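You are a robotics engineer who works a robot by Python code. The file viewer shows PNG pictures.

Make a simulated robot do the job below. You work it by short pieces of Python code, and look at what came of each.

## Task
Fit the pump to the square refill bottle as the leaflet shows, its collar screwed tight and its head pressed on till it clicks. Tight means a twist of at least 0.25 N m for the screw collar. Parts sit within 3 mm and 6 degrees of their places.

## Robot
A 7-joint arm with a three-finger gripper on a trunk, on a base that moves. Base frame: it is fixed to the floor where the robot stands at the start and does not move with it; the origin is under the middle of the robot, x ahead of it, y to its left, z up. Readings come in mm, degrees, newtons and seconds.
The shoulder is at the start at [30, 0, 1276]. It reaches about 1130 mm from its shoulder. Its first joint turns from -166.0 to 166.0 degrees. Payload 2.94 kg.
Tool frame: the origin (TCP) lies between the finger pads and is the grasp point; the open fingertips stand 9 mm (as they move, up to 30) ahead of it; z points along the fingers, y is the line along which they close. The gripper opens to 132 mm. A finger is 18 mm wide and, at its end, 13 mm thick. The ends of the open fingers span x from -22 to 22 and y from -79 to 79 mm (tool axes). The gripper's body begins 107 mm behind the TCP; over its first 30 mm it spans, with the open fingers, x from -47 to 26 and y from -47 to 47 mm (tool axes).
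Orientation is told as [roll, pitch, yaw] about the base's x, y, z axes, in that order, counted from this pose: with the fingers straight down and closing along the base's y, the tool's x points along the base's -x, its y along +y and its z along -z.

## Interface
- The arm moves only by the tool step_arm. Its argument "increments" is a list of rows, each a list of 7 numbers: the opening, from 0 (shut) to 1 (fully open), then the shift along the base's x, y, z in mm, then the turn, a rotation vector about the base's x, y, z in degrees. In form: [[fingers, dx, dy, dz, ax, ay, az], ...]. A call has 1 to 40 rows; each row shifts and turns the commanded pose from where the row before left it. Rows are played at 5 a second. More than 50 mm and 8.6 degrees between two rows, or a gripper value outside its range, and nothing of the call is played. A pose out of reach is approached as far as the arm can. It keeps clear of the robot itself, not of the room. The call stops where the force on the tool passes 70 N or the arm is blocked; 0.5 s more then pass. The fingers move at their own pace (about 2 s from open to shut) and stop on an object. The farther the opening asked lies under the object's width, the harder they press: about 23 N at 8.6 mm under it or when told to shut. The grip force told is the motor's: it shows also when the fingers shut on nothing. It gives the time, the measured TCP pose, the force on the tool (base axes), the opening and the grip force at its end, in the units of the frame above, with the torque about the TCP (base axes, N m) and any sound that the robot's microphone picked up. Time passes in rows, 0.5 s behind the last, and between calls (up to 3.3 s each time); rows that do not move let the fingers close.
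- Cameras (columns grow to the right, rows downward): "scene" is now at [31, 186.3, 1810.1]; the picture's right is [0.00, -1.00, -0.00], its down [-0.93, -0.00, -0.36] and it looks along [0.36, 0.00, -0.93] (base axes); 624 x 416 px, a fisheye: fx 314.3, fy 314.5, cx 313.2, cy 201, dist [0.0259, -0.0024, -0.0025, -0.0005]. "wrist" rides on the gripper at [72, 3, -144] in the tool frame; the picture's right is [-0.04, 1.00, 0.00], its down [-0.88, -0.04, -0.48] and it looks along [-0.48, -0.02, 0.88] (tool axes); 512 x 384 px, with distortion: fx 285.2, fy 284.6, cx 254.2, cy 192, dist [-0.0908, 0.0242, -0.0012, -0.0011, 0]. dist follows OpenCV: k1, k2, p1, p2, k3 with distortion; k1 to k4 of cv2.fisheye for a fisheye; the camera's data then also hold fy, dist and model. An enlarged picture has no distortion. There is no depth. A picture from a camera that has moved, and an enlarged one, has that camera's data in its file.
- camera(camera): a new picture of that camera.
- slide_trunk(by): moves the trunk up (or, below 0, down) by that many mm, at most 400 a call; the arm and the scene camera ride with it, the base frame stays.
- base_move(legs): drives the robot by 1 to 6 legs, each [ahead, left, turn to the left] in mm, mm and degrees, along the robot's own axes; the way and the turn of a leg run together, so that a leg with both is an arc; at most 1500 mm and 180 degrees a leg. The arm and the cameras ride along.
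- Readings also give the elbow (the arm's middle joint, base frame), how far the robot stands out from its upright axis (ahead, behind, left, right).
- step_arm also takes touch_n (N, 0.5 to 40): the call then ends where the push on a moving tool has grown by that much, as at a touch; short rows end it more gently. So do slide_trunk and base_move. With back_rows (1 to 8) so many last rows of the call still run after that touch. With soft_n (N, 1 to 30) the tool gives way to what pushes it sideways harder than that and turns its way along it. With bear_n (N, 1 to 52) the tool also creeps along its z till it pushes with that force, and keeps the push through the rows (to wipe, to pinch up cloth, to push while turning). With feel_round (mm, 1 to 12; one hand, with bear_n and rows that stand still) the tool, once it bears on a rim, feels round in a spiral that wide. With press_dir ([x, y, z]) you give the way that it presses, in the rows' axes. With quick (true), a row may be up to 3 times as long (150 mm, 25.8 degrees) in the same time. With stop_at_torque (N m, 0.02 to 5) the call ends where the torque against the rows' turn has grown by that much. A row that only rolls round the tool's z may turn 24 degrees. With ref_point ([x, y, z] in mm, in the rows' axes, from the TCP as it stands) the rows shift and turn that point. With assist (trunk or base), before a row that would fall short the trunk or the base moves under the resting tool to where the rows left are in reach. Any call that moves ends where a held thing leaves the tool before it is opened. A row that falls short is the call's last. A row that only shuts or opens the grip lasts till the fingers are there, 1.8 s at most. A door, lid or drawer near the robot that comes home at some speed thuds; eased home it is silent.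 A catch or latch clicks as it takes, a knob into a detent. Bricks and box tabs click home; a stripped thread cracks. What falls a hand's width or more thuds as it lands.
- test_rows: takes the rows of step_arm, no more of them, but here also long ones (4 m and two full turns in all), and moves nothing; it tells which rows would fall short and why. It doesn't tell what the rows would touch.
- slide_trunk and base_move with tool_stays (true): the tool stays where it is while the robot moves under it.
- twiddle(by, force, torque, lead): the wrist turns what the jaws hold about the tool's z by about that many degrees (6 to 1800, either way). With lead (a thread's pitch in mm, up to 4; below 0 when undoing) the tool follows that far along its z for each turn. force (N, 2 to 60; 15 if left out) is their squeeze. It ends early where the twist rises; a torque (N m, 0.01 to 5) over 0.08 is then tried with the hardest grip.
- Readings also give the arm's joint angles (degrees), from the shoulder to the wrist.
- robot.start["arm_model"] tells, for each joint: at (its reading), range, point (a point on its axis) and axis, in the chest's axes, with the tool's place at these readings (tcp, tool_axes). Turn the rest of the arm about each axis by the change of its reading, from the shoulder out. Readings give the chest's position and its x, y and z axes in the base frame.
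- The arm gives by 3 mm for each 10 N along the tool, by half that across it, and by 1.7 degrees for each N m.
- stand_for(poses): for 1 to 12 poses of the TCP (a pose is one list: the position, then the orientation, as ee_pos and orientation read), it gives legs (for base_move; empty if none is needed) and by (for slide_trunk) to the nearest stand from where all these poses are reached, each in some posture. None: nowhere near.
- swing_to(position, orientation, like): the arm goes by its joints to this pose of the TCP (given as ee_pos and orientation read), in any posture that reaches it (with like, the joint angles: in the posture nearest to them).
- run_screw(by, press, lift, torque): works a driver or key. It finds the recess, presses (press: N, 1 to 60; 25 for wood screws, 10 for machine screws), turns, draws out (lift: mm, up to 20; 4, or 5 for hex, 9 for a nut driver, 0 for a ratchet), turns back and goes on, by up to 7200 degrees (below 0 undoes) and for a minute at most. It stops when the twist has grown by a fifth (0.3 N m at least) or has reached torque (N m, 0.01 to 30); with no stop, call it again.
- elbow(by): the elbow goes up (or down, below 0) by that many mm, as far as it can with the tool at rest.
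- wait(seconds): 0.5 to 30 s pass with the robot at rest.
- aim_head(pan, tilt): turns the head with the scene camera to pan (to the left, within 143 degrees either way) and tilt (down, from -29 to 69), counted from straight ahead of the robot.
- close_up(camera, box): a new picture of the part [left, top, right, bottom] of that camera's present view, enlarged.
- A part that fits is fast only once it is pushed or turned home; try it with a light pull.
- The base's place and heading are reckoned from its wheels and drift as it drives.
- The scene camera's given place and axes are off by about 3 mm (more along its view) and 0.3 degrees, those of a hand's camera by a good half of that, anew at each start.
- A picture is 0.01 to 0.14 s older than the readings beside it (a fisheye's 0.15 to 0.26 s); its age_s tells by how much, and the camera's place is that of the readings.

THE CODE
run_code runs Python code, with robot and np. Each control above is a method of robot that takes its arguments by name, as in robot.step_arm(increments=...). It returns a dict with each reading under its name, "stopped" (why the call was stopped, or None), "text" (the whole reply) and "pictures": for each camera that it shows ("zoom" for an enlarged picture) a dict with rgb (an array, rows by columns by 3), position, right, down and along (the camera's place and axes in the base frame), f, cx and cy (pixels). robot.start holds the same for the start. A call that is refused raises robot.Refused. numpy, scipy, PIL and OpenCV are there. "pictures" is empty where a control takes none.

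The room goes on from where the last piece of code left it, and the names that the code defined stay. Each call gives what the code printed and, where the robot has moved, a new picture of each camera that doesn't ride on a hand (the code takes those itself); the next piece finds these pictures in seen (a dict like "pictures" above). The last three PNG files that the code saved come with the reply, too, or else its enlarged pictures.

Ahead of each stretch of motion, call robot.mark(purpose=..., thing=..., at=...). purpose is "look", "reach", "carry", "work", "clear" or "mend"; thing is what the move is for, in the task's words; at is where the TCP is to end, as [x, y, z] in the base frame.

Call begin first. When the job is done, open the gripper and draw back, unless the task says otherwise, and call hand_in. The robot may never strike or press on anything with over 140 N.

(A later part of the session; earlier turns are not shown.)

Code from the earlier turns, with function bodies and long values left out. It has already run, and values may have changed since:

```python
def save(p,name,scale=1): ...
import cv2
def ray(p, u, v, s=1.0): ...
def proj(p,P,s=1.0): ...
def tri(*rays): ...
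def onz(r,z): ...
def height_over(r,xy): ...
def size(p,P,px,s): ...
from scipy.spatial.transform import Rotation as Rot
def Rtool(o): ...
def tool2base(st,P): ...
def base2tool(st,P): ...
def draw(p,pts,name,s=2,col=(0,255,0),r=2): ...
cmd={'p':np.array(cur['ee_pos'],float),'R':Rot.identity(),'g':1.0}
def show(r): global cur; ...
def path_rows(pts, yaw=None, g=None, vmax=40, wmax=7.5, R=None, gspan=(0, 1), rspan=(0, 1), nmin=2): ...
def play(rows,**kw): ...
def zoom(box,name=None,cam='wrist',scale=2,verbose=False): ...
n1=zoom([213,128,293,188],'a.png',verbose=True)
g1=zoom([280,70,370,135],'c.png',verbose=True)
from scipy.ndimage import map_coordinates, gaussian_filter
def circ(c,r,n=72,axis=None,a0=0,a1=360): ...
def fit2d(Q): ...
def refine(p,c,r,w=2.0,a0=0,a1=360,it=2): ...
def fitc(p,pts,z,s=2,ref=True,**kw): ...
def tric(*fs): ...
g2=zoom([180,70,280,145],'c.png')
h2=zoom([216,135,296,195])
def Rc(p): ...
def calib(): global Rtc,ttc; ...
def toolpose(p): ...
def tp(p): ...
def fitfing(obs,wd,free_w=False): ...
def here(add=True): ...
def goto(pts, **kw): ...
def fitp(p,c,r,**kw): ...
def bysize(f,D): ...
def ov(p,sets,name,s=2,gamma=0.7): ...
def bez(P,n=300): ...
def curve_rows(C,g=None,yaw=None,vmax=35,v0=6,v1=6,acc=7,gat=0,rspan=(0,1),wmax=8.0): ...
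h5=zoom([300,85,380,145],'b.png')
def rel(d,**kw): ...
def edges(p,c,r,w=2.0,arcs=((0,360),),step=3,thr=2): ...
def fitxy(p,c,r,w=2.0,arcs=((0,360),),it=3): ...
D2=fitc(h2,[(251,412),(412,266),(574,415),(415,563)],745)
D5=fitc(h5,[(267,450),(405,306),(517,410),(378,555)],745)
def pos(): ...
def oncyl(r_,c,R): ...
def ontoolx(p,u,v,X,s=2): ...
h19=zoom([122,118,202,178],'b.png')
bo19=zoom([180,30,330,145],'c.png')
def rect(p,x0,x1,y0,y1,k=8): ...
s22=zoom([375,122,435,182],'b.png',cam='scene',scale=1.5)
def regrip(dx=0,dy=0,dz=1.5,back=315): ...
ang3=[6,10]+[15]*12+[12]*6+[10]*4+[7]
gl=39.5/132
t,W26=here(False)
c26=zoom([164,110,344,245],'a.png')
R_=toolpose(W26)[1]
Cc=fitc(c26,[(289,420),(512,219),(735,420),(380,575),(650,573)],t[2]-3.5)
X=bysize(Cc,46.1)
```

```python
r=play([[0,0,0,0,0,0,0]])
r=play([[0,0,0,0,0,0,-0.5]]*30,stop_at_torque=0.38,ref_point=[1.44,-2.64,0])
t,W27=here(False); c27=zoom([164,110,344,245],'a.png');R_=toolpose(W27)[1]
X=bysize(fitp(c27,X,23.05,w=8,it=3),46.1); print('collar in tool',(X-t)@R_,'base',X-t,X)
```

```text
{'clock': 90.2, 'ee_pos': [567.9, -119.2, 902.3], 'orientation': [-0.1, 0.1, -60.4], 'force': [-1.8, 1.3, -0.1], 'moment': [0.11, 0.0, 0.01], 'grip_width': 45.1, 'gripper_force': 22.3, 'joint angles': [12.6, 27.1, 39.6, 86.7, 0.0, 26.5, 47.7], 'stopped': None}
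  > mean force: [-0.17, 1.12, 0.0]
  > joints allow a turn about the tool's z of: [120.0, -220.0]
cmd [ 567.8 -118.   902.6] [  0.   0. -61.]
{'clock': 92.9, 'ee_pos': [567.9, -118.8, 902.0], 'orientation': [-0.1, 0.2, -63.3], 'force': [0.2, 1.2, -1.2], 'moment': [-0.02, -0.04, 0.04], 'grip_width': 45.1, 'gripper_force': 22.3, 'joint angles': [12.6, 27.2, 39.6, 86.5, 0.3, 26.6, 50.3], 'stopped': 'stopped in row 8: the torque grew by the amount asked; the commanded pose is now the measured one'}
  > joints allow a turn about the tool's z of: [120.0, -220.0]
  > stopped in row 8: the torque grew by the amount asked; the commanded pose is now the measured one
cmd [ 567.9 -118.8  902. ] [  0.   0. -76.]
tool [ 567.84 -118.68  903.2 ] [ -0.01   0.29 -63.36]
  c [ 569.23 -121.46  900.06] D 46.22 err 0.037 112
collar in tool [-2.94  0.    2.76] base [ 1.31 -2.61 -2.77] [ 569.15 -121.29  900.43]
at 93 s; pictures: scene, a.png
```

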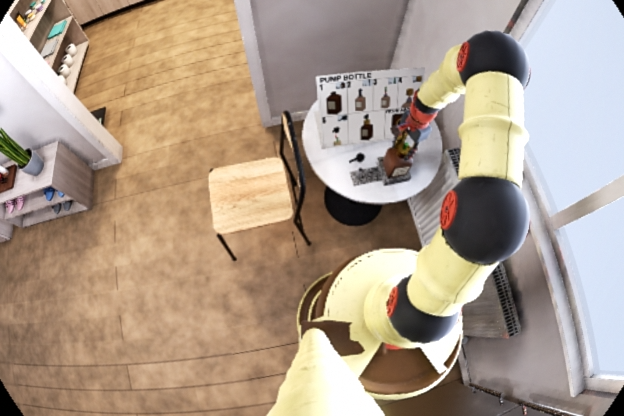

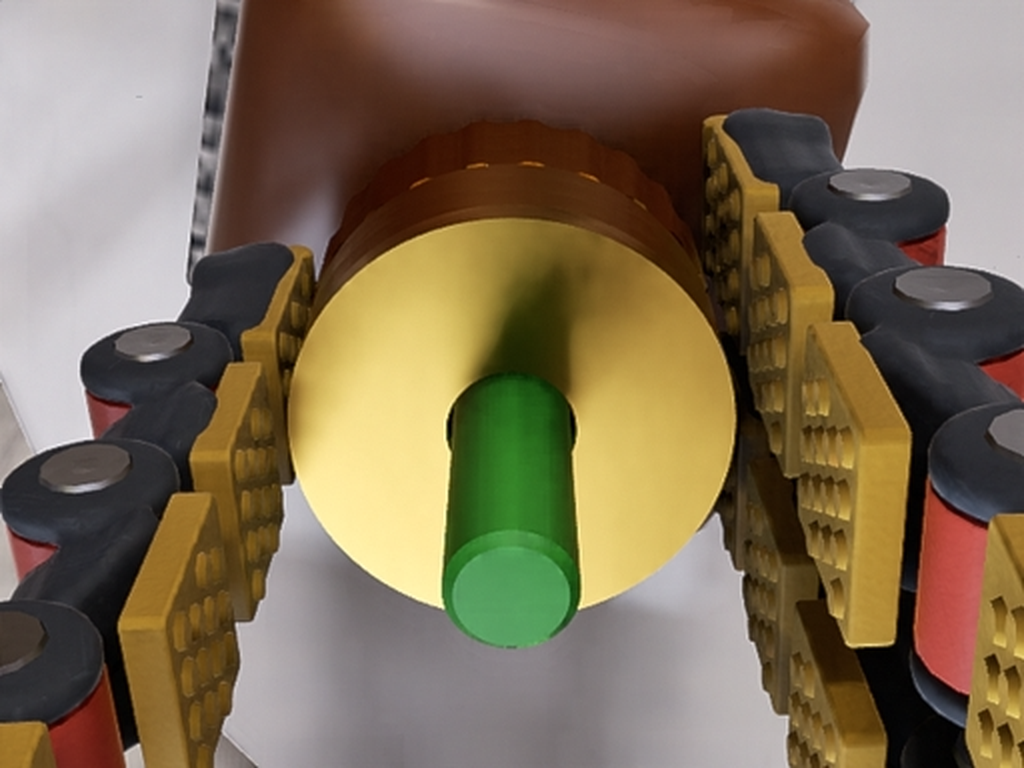

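```python
cmd['R']=Rot.from_euler('z',-63.3,degrees=True)
def lineang(p,a,b,z,s=2,w=3):
    im=gaussian_filter(p['rgb'].astype(float),(0.7,0.7,0));a=(np.array(a,float)+.5)/s-.5;b=(np.array(b,float)+.5)/s-.5;d=(b-a)/np.linalg.norm(b-a);n=np.array([-d[1],d[0]]);Q=[]
    for f in np.linspace(0,1,50):
        tt=np.arange(-w-0.5,w+0.51,0.125);X=a+(b-a)*f+tt[:,None]*n
        V=np.stack([map_coordinates(im[...,k],[X[:,1],X[:,0]],order=1) for k in range(3)],1);G=np.linalg.norm(V[8:]-V[:-8],axis=1);Q.append(onz(ray(p,*X[G.argmax()+4]),z)[:2])
    Q=np.array(Q,np.float32);v=cv2.fitLine(Q,cv2.DIST_HUBER,0.1,0.01,0.01).ravel();dd=v[:2]*np.sign(v[:2]@(Q[-1]-Q[0]))
    return float(np.degrees(np.arctan2(dd[1],dd[0]))),v[2:]
print('spout',lineang(h2,(590,370),(840,240),740),lineang(h2,(700,203),(800,150),740),lineang(h5,(500,327),(705,216),740),lineang(h5,(530,394),(745,282),740),lineang(h19,(452,420),(405,640),740),lineang(h19,(542,445),(495,660),740))
print('bottle far edge',lineang(n1,(360,730),(900,596),845),'side',lineang(n1,(60,270),(190,640),845),lineang(n1,(925,70),(1005,420),845))
print('bottle W19',lineang(bo19,(400,262),(200,595),845),'plate',lineang(g2,(60,293),(860,52),727),lineang(g1,(100,277),(880,55),727))
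D19=fitc(h19,[(372,265),(505,141),(678,310),(550,433)],745.6); tric(D2,D5,D19)
Dt19=fitc(h19,[(389,275),(500,175),(643,315),(535,417)],748.6);print(height_over(Dt19['ray'],D19['c'][:2]))
print('band bottom',oncyl(ray(h19,620,163,2),D19['c'],17.0),oncyl(ray(h19,520,121,2),D19['c'],17.0),'skirt bottom',oncyl(ray(h19,660,153,2),D19['c'],12.0))
bo27=zoom([185,45,335,160],'a.png'); h27=zoom([320,0,400,60],'b.png')
```

```text
spout (116.88589477539062, array([606.46,  44.56], dtype=float32)) (116.86669158935547, array([594.58,  43.65], dtype=float32)) (117.01036834716797, array([600.3,  36.6], dtype=float32)) (116.95660400390625, array([609.57,  42.37], dtype=float32)) (116.9002685546875, array([605.82,  47.83], dtype=float32)) (116.81043243408203, array([598.46,  39.35], dtype=float32))
bottle far edge (103.05126953125, array([ 609.35, -111.43], dtype=float32)) side (12.864757537841797, array([ 586.04, -156.97], dtype=float32)) (12.889982223510742, array([568.58, -79.7 ], dtype=float32))
bottle W19 (103.16217041015625, array([ 611.76, -117.7 ], dtype=float32)) plate (102.86902618408203, array([515.2 , -19.68], dtype=float32)) (103.0368423461914, array([514.72, -18.04], dtype=float32))
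  c [618.71   9.72 745.6 ] D 33.98 err 0.046 120
X [618.41   8.27 747.18] gap [1.27 0.77 0.72] D [33.85 33.87 33.82]
  c [618.7    9.73 748.6 ] D 28.05 err 0.033 116
[618.7    9.72 748.62]
band bottom [620.63  -7.18 739.94] [631.28  -1.73 737.68] skirt bottom [618.02  -2.26 717.5 ]
at 93 s; pictures: a.png, b.png
```

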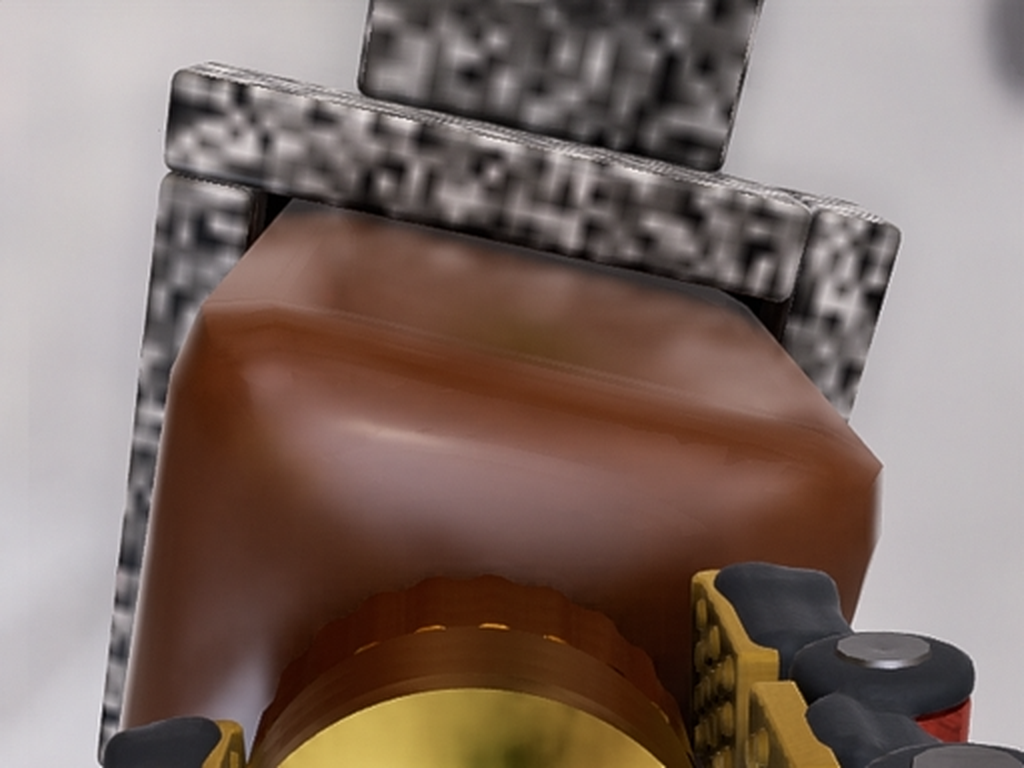

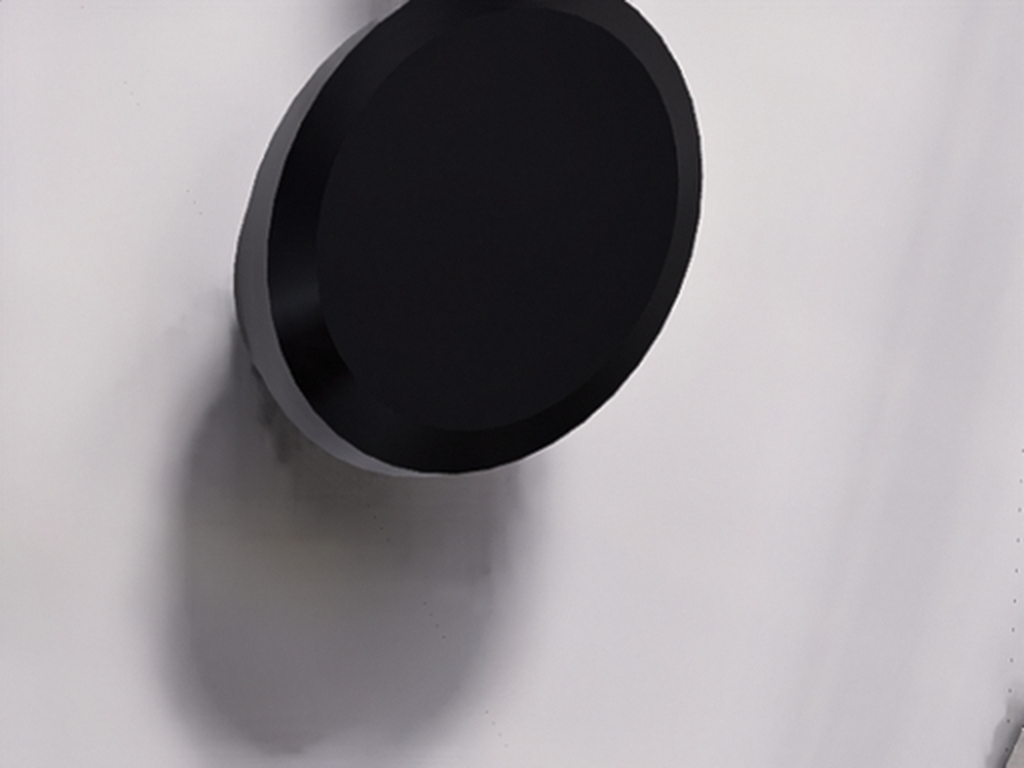

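```python
robot.mark(purpose='clear',thing='screw collar',at=[568,-118.7,970])
g=56/132
r=play([[g,0,0,0,0,0,0]])
p0=pos(); pe=np.array([618.5,8.3,800.0]); p1=p0+[0,0,45]; p2=pe+[0,0,50]
C=np.vstack([bez([p0,p1]),bez([p1,p1+[0,0,65],[pe[0],pe[1],1010],p2]),bez([p2,pe])])
print([ (c_.round(0)) for c_ in C[300:600:30]])
rows=curve_rows(C,v0=6,v1=4,acc=5,vmax=26,yaw=-63.1); print(len(rows),robot.test_rows(increments=rows)['text'])
robot.mark(purpose='reach',thing='pump head',at=[618.5,8.3,759])
r=play(rows); t,W28=here(False); R_=toolpose(W28)[1]; save(W28,'a.png',2); h28=zoom([174,75,334,195],'b.png'); s28=zoom([345,125,415,195],'c.png',cam='scene',scale=1.5)
```

```text
{'clock': 94.0, 'ee_pos': [568.2, -119.0, 901.9], 'orientation': [-0.2, 0.2, -63.2], 'force': [0.1, 0.0, 0.0], 'moment': [-0.05, 0.0, 0.0], 'grip_width': 56.2, 'gripper_force': 0.1, 'joint angles': [12.6, 27.2, 39.5, 86.5, 0.3, 26.7, 50.4], 'stopped': None}
  > mean force: [0.09, 0.29, -0.48]
  > joints allow a turn about the tool's z of: [120.0, -220.0]
cmd [ 567.9 -118.8  902. ] [  0.    0.  -63.3]
[array([ 568., -119.,  947.]), array([ 570., -115.,  965.]), array([ 573., -106.,  978.]), array([579., -91., 985.]), array([586., -74., 987.]), array([593., -55., 983.]), array([601., -36., 972.]), array([608., -19., 953.]), array([613.,  -5., 927.]), array([617.,   5., 892.])]
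18 every row is in reach
{'clock': 98.0, 'ee_pos': [618.4, 10.0, 799.6], 'orientation': [-0.2, 0.2, -63.2], 'force': [-0.2, 0.2, -0.5], 'moment': [-0.01, 0.0, -0.06], 'grip_width': 56.2, 'gripper_force': 0.1, 'joint angles': [-0.8, 42.3, 39.1, 74.6, 0.3, 23.9, 63.8], 'stopped': None}
  > joints allow a turn about the tool's z of: [100.0, -230.0]
cmd [618.25   8.44 799.52] [  0.    0.  -63.1]
tool [617.58  10.92 800.9 ] [ -0.07   0.29 -63.39]
at 98 s; pictures: scene, a.png, b.png, c.png
```

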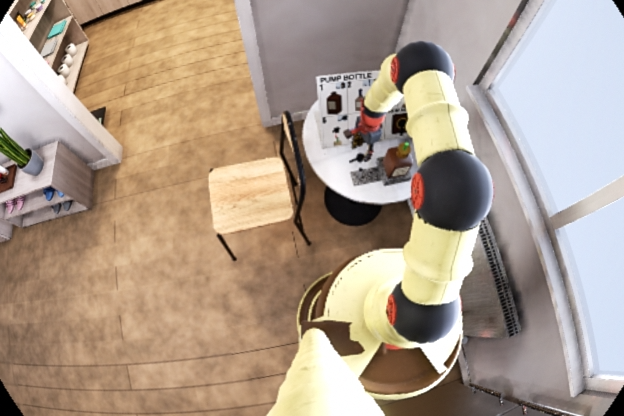

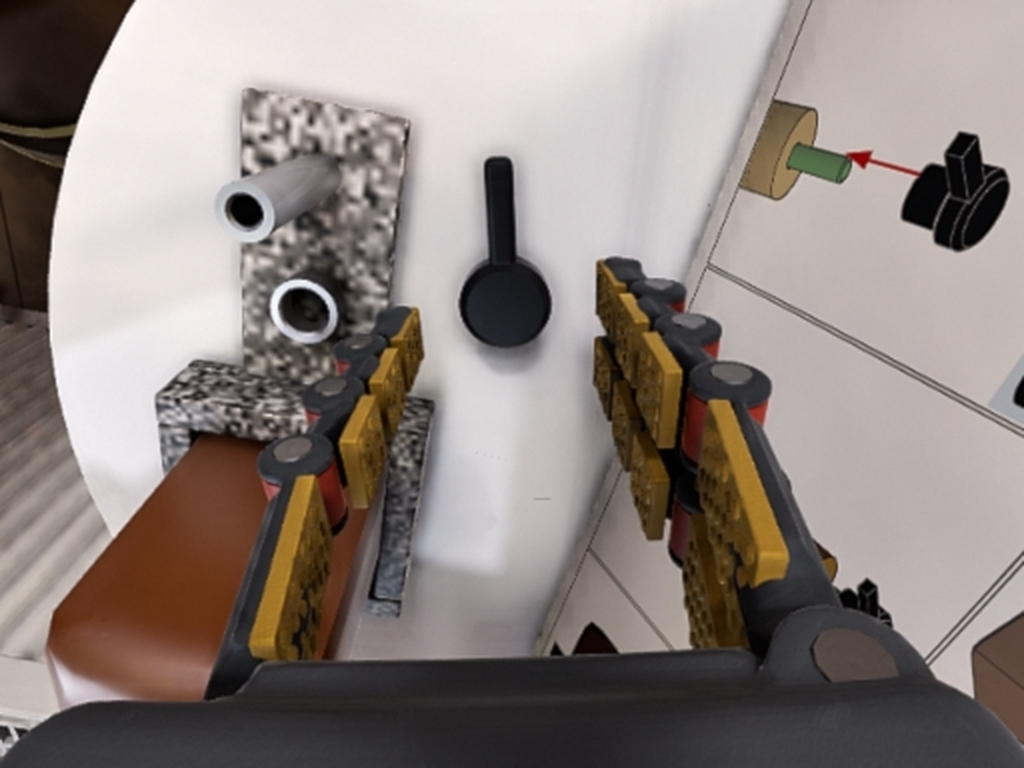

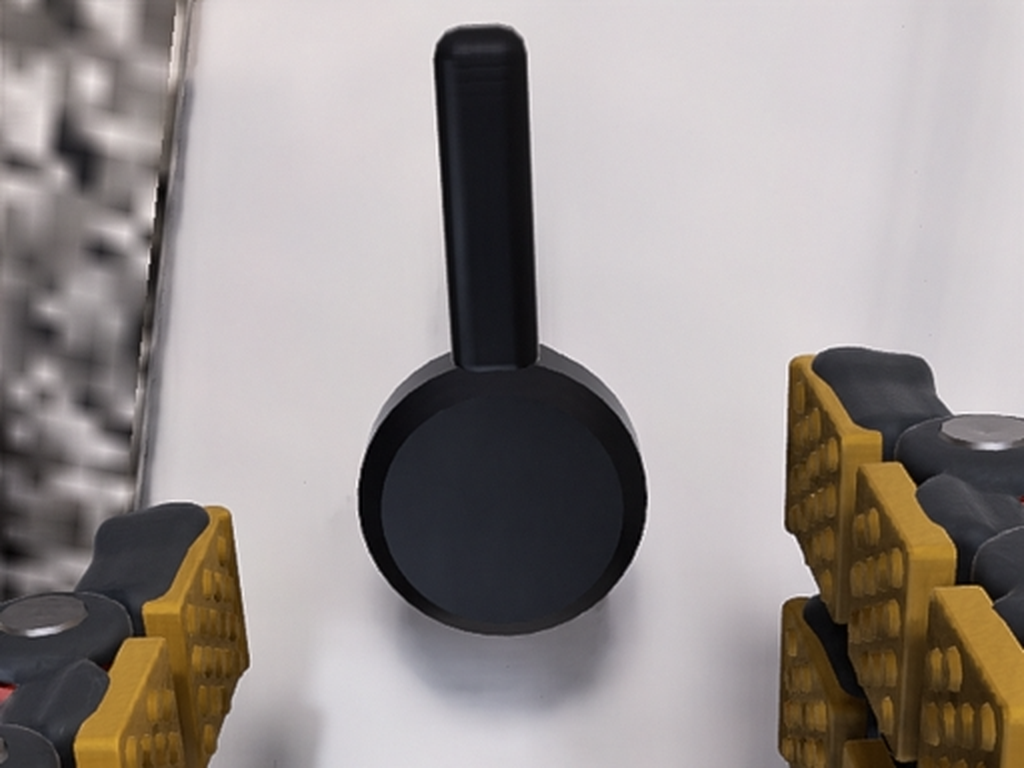

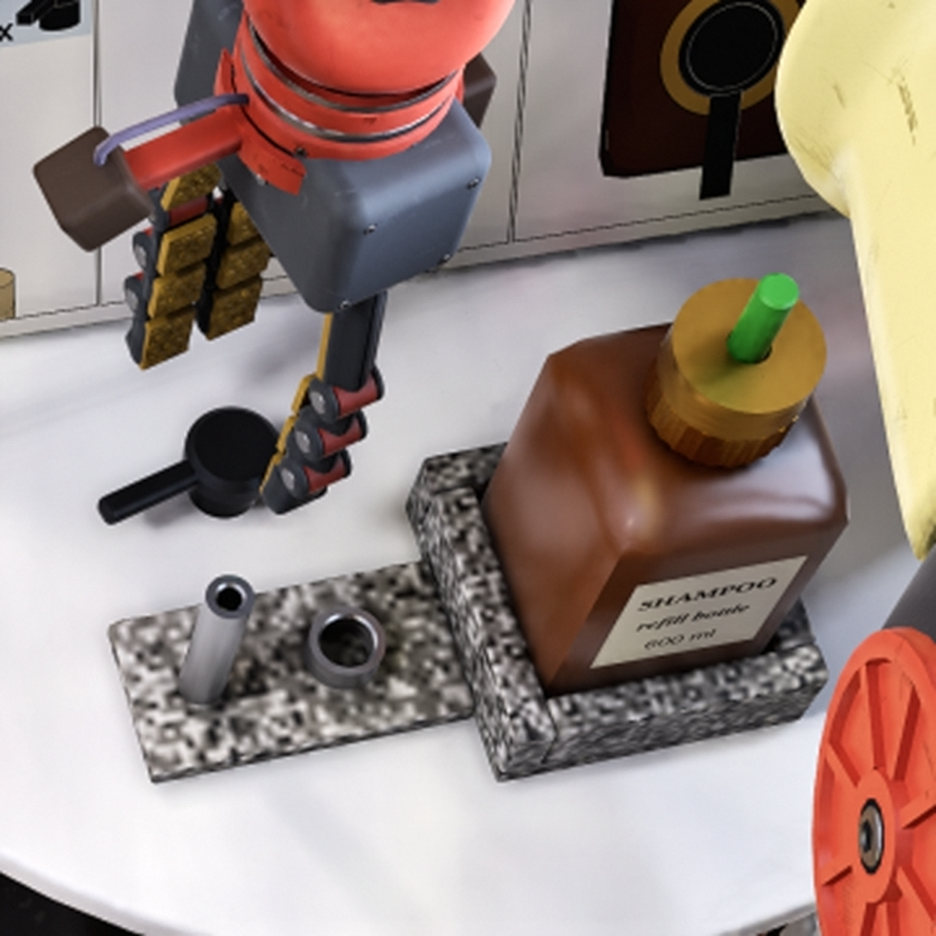

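```python
D28=fitc(h28,[(358,497),(503,635),(647,497),(400,400),(605,400)],746); X=bysize(D28,33.95); print(X,X-t); tric(D2,D5,D19,D28)
d=(D28['c']+X)/2-t; print(d)
r=rel([[d[0]-0.2,d[1]-0.1,-14],[d[0]-0.2,d[1]-0.1,d[2]+13]],v0=4,v1=3,acc=3,vmax=9,g=46/132,gat=0.6)
t,W29=here(False); R_=toolpose(W29)[1]; h29=zoom([174,105,334,225],'a.png')
D29=fitp(h29,t+[0,0,-13],17,w=8,it=3,a0=150,a1=445); X=bysize(D29,33.95); print('in tool',(X-t)@R_,'base',X-t,X)
```

```text
c [617.51   8.34 746.  ] D 34.04 err 0.042 115
[617.44   8.52 746.54] [ -0.15  -2.4  -54.36]
X [618.18   8.39 746.91] gap [1.07 1.05 0.84 0.82] D [33.86 33.89 33.84 33.92]
[ -0.11  -2.49 -54.63]
{'clock': 99.8, 'ee_pos': [619.7, 5.6, 758.4], 'orientation': [-0.3, 0.2, -63.2], 'force': [0.2, 0.8, 0.5], 'moment': [0.0, -0.02, -0.01], 'grip_width': 46.6, 'gripper_force': 0.1, 'joint angles': [-0.4, 47.5, 39.3, 71.2, 0.2, 22.1, 63.5], 'stopped': None}
  > joints allow a turn about the tool's z of: [110.0, -230.0]
cmd [617.95   5.85 757.89] [  0.    0.  -63.1]
tool [618.1    5.18 757.96] [ -0.26   0.35 -63.31]
  c [617.9    7.41 744.96] D 34.08 err 0.033 118
in tool [ 2.27  0.89 12.41] base [ -0.31   2.47 -12.4 ] [617.79   7.66 745.56]
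at 100 s; pictures: scene, a.png
```

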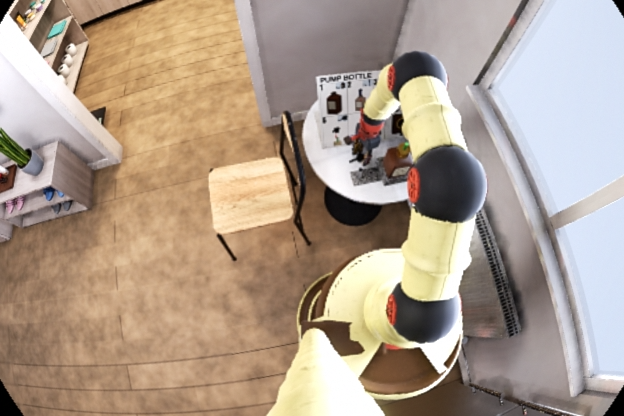

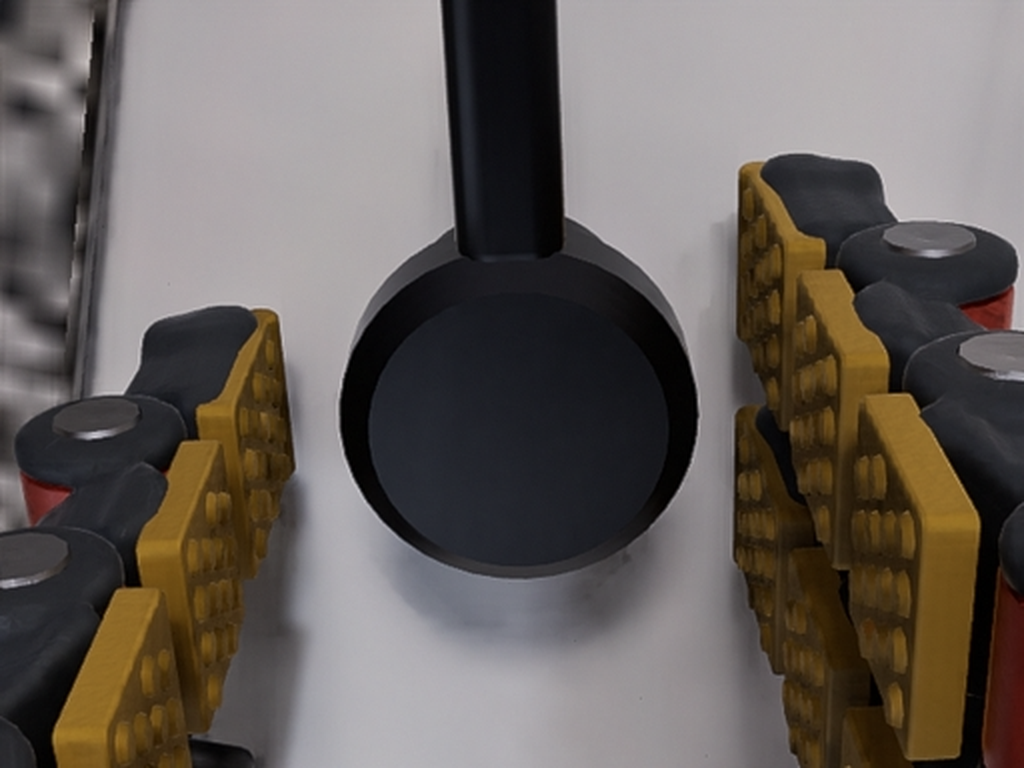

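```python
r=play([[42/132,-0.5,1.9,0.3,0,0,0],[42/132,0,0,0,0,0,0],[0,0,0,0,0,0,0]])
t,W30=here(False); R_=toolpose(W30)[1]; h30=zoom([154,75,354,225],'a.png')
D30=fitp(h30,t+[0,0,-13],17,w=6,it=3,a0=220,a1=380); X=bysize(D30,33.95); print('in tool',(X-t)@R_,'base',X-t,X)
Dt=fitp(h30,X+[0,0,3],14.02,w=2); X=bysize(Dt,28.03); print('top in tool',(X-t)@R_)
```

```text
{'clock': 100.9, 'ee_pos': [617.5, 7.5, 757.0], 'orientation': [-0.1, -0.1, -63.2], 'force': [-0.4, -0.2, -0.1], 'moment': [0.0, 0.02, 0.01], 'grip_width': 32.9, 'gripper_force': 23.0, 'joint angles': [-0.7, 47.2, 39.6, 71.4, -0.2, 21.4, 64.1], 'stopped': None}
  > mean force: [0.23, -0.19, 0.13]
  > joints allow a turn about the tool's z of: [100.0, -230.0]
cmd [617.45   7.75 758.19] [  0.    0.  -63.1]
tool [616.31   7.56 757.53] [  0.1    0.02 -63.45]
  c [616.68   7.49 744.53] D 34.22 err 0.059 117
in tool [ 0.34  0.31 11.75] base [  0.14   0.45 -11.75] [616.45   8.01 745.78]
  c [616.44   7.99 748.78] D 28.00 err 0.055 119
top in tool [0.23 0.29 8.93]
at 101 s; pictures: scene, a.png
```

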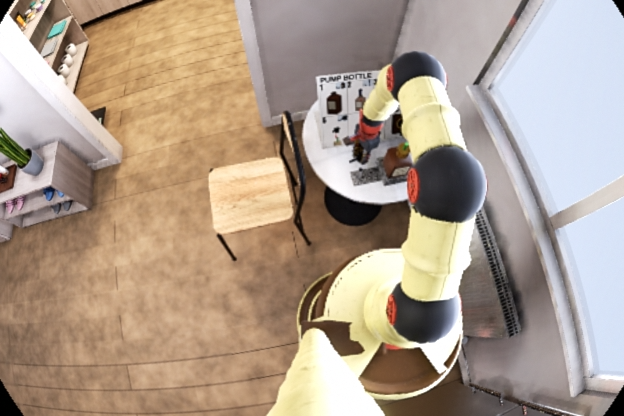

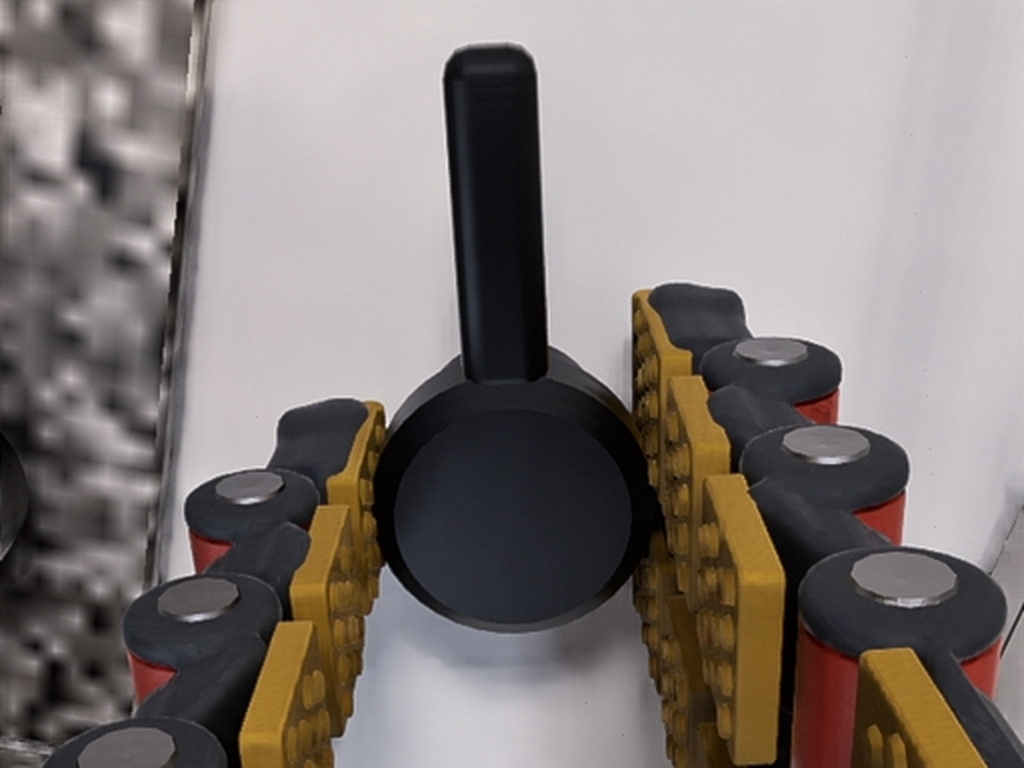

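```python
HEAD=np.array([0.27,0.3,8.9])
a1=lineang(h30,(461,340),(445,90),741)[0];a2=lineang(h30,(548,335),(538,90),741)[0];print('spout',a1,a2,'rel. to hand',(a1+a2)/2+63.45-180)
print('bottle now',lineang(bo27,(169,390),(122,715),845),'nest',lineang(bo27,(190,170),(770,299),750))
t27,R27=toolpose(W27); C27=bysize(fitp(c27,[569.15,-121.29,900.43],23.05),46.1)
S27=fitc(c27,[(443,593),(512,531),(580,593),(512,648)],931.5,w=1.0); print(bysize(S27,11.95),S27['c']-C27)
p0=pos(); pe=np.array([569.0,-121.2,983.0]); p1=p0+[0,0,70]
C=np.vstack([bez([p0,p1]),bez([p1,[p0[0],p0[1],1015],[575,-105,1035],pe])])
print([ (c_.round(0)) for c_ in C[300::30]])
rows=curve_rows(C,v0=5,v1=3,acc=4,vmax=24,yaw=12.6,rspan=(0.15,0.95)); print(len(rows),robot.test_rows(increments=rows)['text'])
robot.mark(purpose='carry',thing='pump head',at=[569,-121.2,970])
r=play(rows); t,W31=here(False); R_=toolpose(W31)[1]; h31=zoom([199,95,309,178],'a.png'); h31b=zoom([154,55,354,205],'b.png'); s31=zoom([380,112,440,172],'c.png',cam='scene',scale=1.5)
```

```text
spout 116.97404479980469 117.16199493408203 rel. to hand 0.518019866943348
bottle now (-78.435302734375, array([ 527.68, -117.31], dtype=float32)) nest (12.747870445251465, array([557.54, -81.95], dtype=float32))
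  c [ 569.15 -121.3   900.43] D 46.10 err 0.036 111
  c [ 569.01 -120.8   931.5 ] D 12.00 err 0.036 112
[ 568.88 -120.51  932.01] [-0.14  0.5  31.07]
[array([617.,   8., 827.]), array([616.,   4., 879.]), array([612.,  -4., 921.]), array([608., -17., 954.]), array([602., -33., 978.]), array([595., -51., 995.]), array([ 588.,  -69., 1005.]), array([ 582.,  -87., 1008.]), array([ 576., -102., 1005.]), array([ 572., -114.,  996.])]
20 every row is in reach
{'clock': 105.2, 'ee_pos': [569.7, -123.5, 984.7], 'orientation': [0.0, 0.1, 12.4], 'force': [0.4, -0.6, -0.8], 'moment': [0.01, 0.01, 0.0], 'grip_width': 32.9, 'gripper_force': 22.6, 'joint angles': [12.8, 19.6, 36.6, 89.8, -0.1, 33.8, -25.2], 'stopped': None}
  > joints allow a turn about the tool's z of: [190.0, -140.0]
cmd [ 569.54 -120.98  983.92] [ 0.   0.  12.6]
tool [ 570.16 -122.17  983.75] [ 0.06  0.33 12.32]
at 105 s; pictures: scene, a.png, b.png, c.png
```

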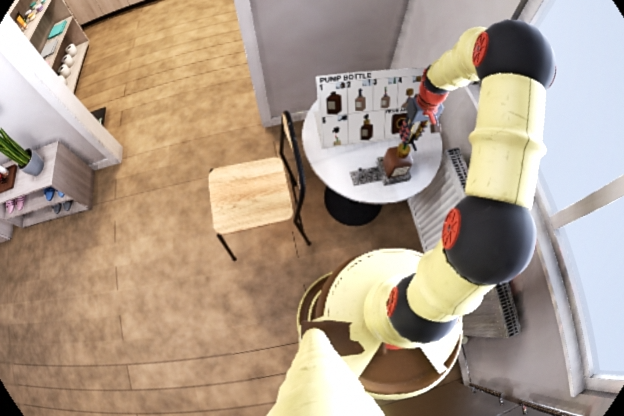

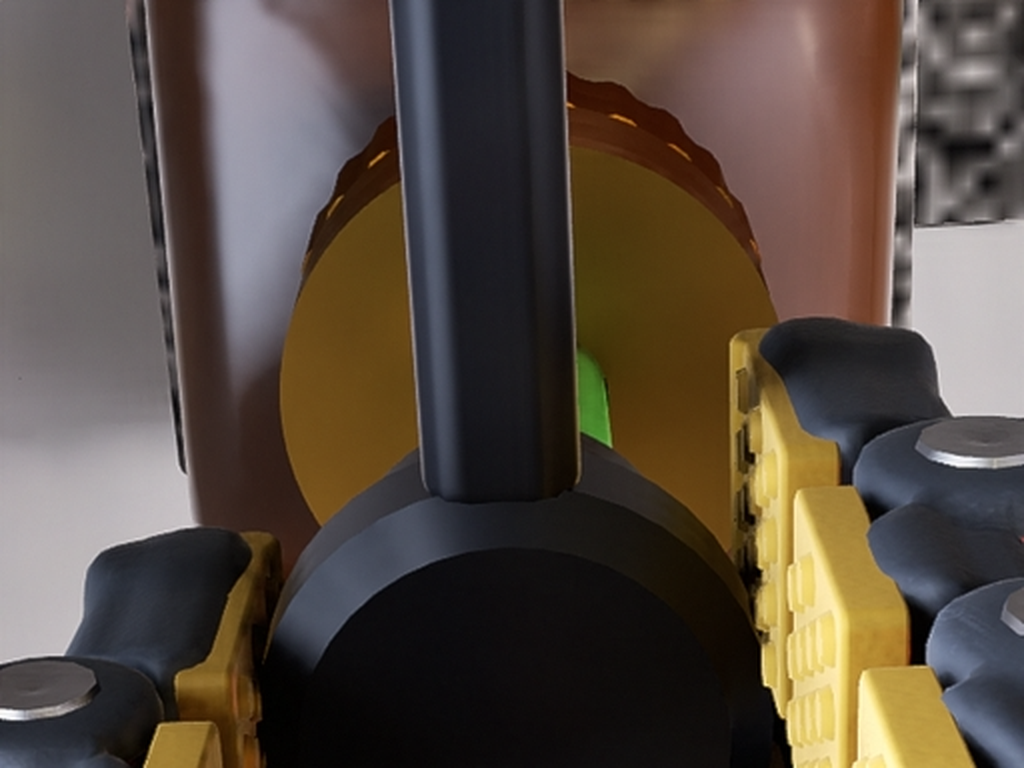

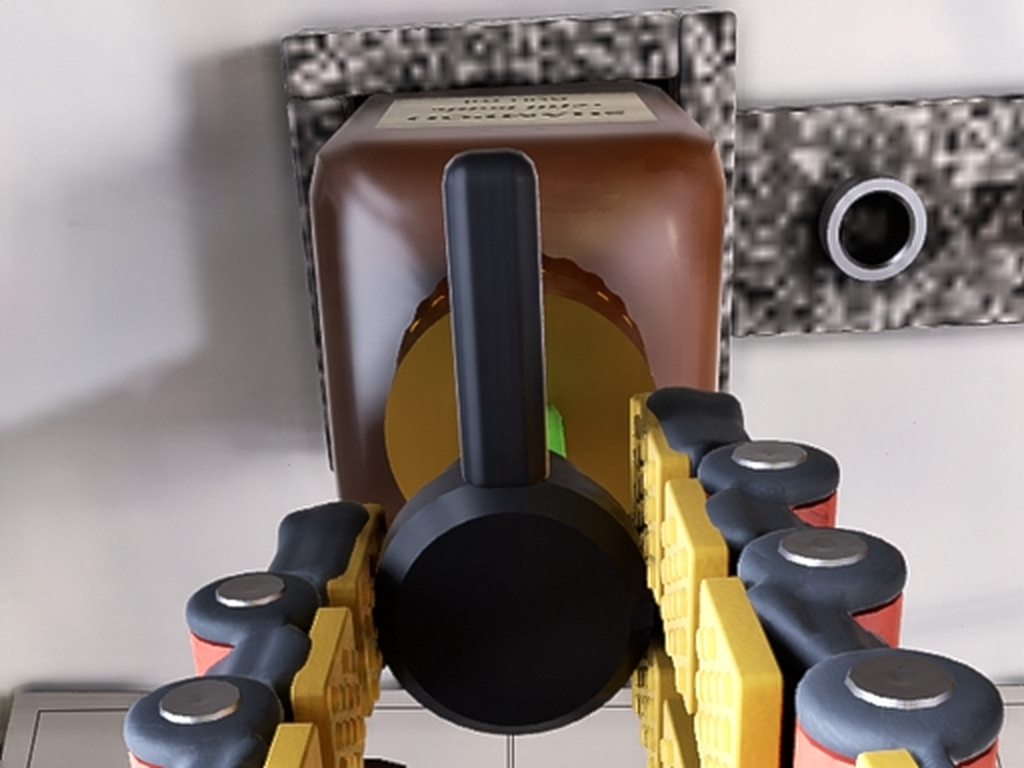

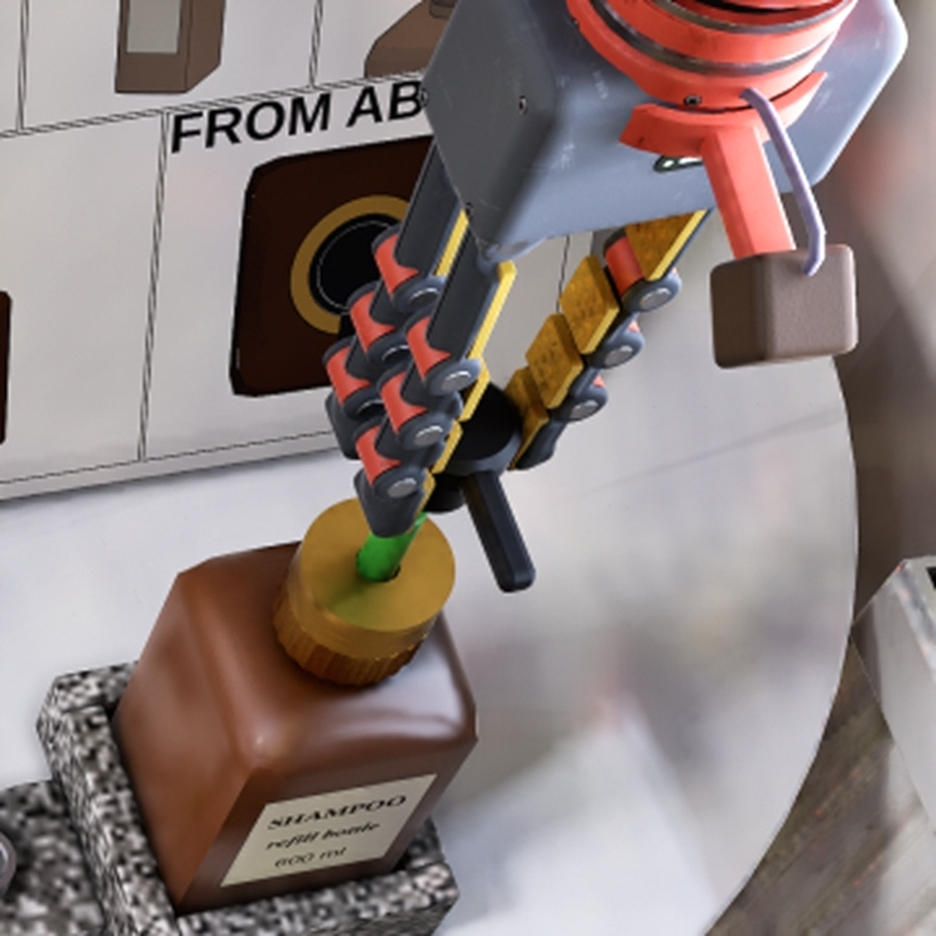

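```python
def measure(h,t,R_,c0,arcs=((135,178),(232,305))):
    c=fitxy(h,c0,23.05,arcs=arcs,w=2.5)
    E=edges(h,c,23.05,1.5,arcs);x,e=fit2d(np.array([onz(ray(h,*q),c[2]) for q in E])); print('free fit',x,e)
    hb=t+R_@(HEAD+[0,0,28.8]); print('head bottom',hb,'stem - head',c+[-0.2,0.7,31.9]-hb); return c
c0=fitc(h31,[(280,400),(320,245),(398,180),(572,146),(700,203),(770,315),(317,522)],900.3,ref=False)['c']
c=measure(h31,t,R_,c0)
Dt=fitp(h31b,t+R_@HEAD,14.02,w=2); print('top in tool',(bysize(Dt,28.03)-t)@R_)
print('bottle',lineang(h31b,(311,220),(338,490),845,w=2),lineang(h31b,(725,200),(718,380),845,w=2),'label',lineang(h31b,(385,128),(650,120),820,w=2))
print('spout',lineang(h31b,(461,440),(443,200),t[2]-16.5),lineang(h31b,(548,400),(540,200),t[2]-16.5))
for uv in [(607,395),(612,440)]:
    o,d=ray(h31,*uv,2); n=np.cross(d,[0,0,1]);n/=np.linalg.norm(n); print('stem edge off the collar axis',abs((c-o)@n))
ov(h31,[circ(c,23.05),circ(c,6.75),circ(t+R_@(HEAD+[0,0,28.8]),12.5),circ(t+R_@HEAD,14.02)],'a.png',gamma=0.6)
```

```text
c [ 569.55 -120.58  900.3 ] D 45.42 err 0.056 7
  c [ 569.84 -120.05  900.3 ] err 0.057 36
free fit [ 569.65 -120.18   22.89] 0.017702916387023038
head bottom [ 569.62 -121.94  946.06] stem - head [  0.02   2.59 -13.86]
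  c [ 569.84 -121.93  974.86] D 27.94 err 0.043 111
top in tool [-0.01  0.29  9.37]
bottle (12.252978324890137, array([ 575.69, -159.45], dtype=float32)) (12.095739364624023, array([551.1 , -83.93], dtype=float32)) label (101.48562622070312, array([ 531.33, -127.94], dtype=float32))
spout (-166.16726684570312, array([ 538.86, -134.19], dtype=float32)) (-167.20950317382812, array([ 534.14, -125.11], dtype=float32))
stem edge off the collar axis 6.558686296948015
stem edge off the collar axis 6.592144629159458
at 105 s; pictures: a.png
```

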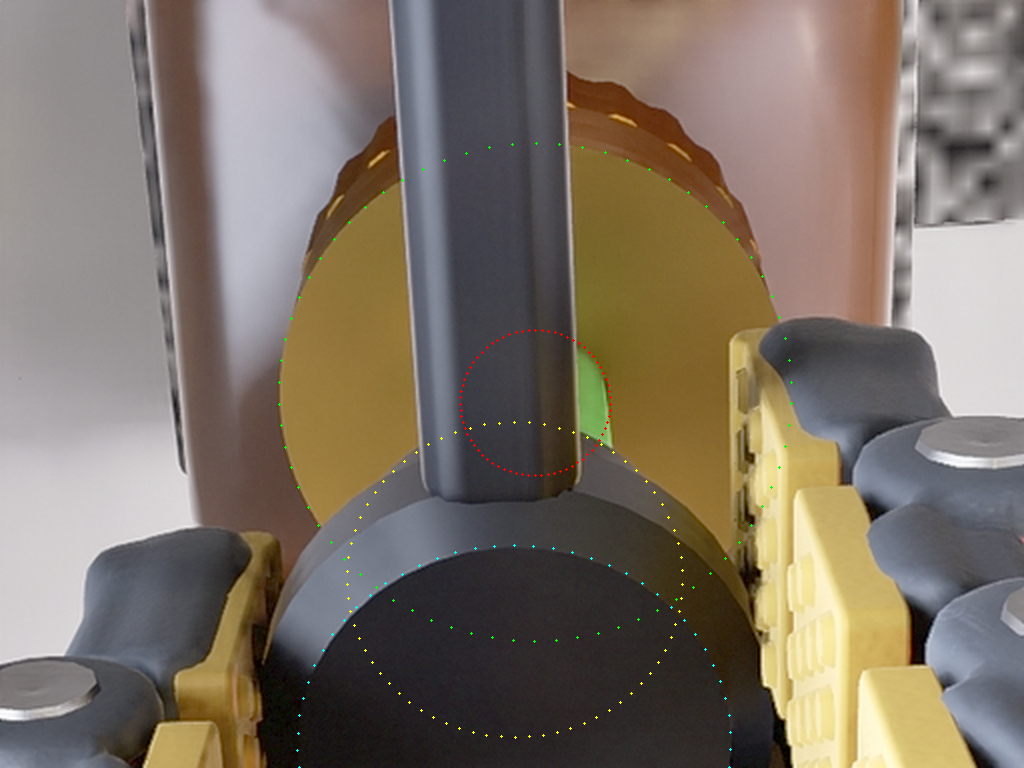

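```python
r=play([[0,0.05,1.0,-3,0,0,-0.5],[0,0.05,1.0,-4,0,0,-0.5],[0,0,0.3,-3,0,0,-0.2]])
t,W32=here(False); R_=toolpose(W32)[1]; h32=zoom([199,95,309,178],'a.png')
c=fitxy(h32,c,23.05,arcs=((140,172),(238,290)),w=6); c=measure(h32,t,R_,c,arcs=((140,172),(232,290)))
ov(h32,[circ(c,23.05),circ(c,6.75),circ(t+R_@(HEAD+[0,0,28.8]),12.5),circ(t+R_@HEAD,14.02)],'a.png',gamma=0.6)
```

```text
{'clock': 106.2, 'ee_pos': [569.1, -119.8, 975.6], 'orientation': [0.0, 0.3, 11.8], 'force': [1.0, -0.2, 0.3], 'moment': [-0.01, 0.0, -0.02], 'grip_width': 32.9, 'gripper_force': 22.3, 'joint angles': [12.5, 20.3, 37.1, 89.6, -0.2, 33.0, -24.1], 'stopped': None}
  > joints allow a turn about the tool's z of: [190.0, -140.0]
cmd [ 569.64 -118.68  973.92] [ 0.   0.  11.4]
tool [ 568.59 -118.43  975.16] [ 0.19  0.48 11.53]
  c [ 568.93 -119.14  900.3 ] err 0.050 26
  c [ 568.94 -119.14  900.3 ] err 0.039 28
free fit [ 568.8  -119.21   22.94] 0.016494172905577642
head bottom [ 567.93 -118.13  937.46] stem - head [ 0.81 -0.3  -5.26]
at 106 s; pictures: scene, a.png
```

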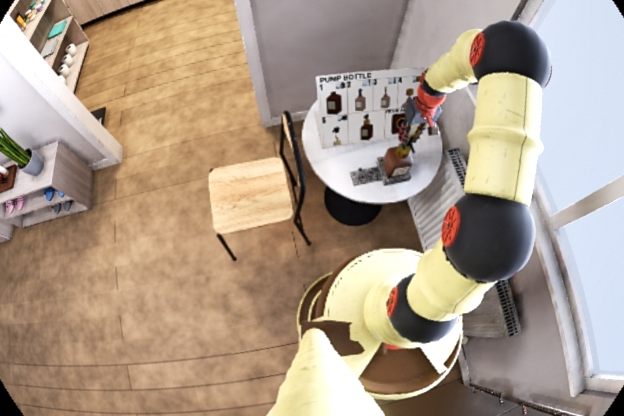

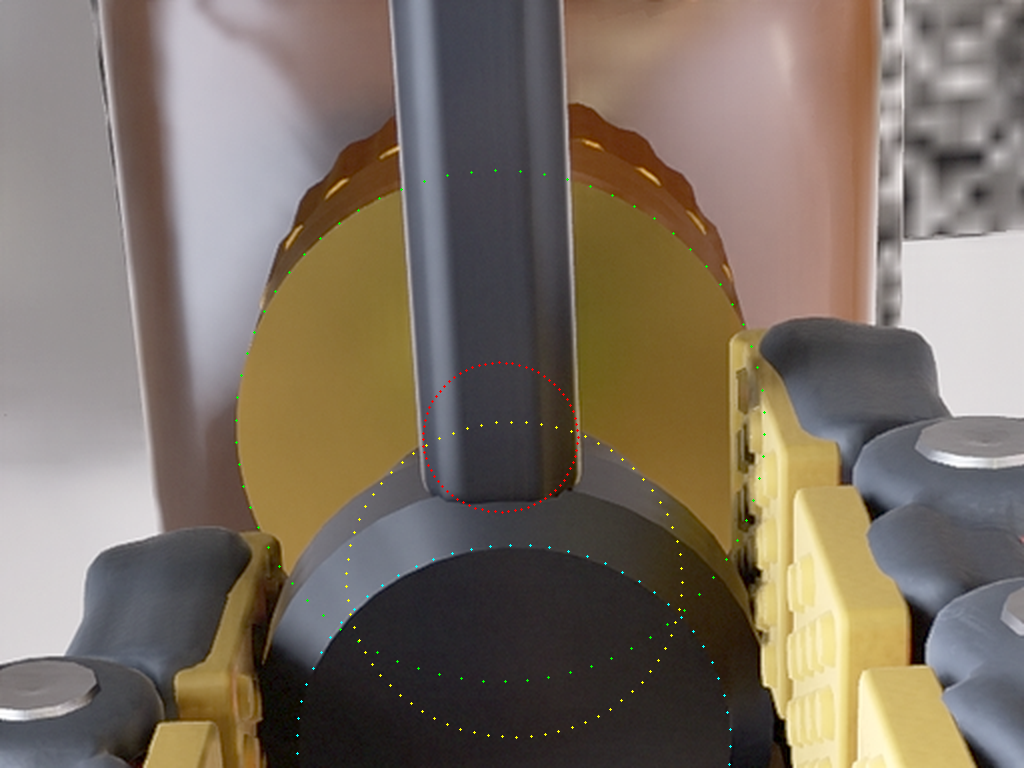

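```python
robot.mark(purpose='work',thing='pump head',at=[569.2,-120,958])
r=play([[0,0.6,-0.2,-2,0,0,0]]+[[0,0,0,-1.5,0,0,0]]*12,touch_n=6)
t,W33=here(False); R_=toolpose(W33)[1]; h33=zoom([154,55,354,205],'a.png'); s33=zoom([380,112,440,172],'b.png',cam='scene',scale=1.5)
Dt=fitp(h33,t+R_@HEAD,14.02,w=2); print('top in tool',(bysize(Dt,28.03)-t)@R_,(Dt['c']-t)@R_)
```

```text
{'clock': 108.8, 'ee_pos': [572.4, -119.0, 962.7], 'orientation': [0.0, 0.3, 11.8], 'force': [-0.5, 0.0, -0.4], 'moment': [0.01, -0.01, -0.03], 'grip_width': 32.9, 'gripper_force': 23.1, 'joint angles': [12.5, 21.6, 37.4, 88.9, -0.2, 32.1, -24.0], 'stopped': "stopped in row 10: the force on the tool changed by as much as was asked; the commanded pose now lies on the row's line, as far along as the tool got"}
  > joints allow a turn about the tool's z of: [190.0, -140.0]
  > stopped in row 10: the force on the tool changed by as much as was asked; the commanded pose now lies on the row's line, as far along as the tool got
cmd [ 572.4 -119.   962.7] [ 0.   0.  11.4]
tool [ 571.45 -118.74  962.96] [ 0.04  0.48 11.55]
  c [ 571.11 -118.49  954.06] D 27.93 err 0.034 97
top in tool [-0.06  0.29  9.46] [0.2  0.31 8.9 ]
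at 109 s; pictures: scene, a.png, b.png
```

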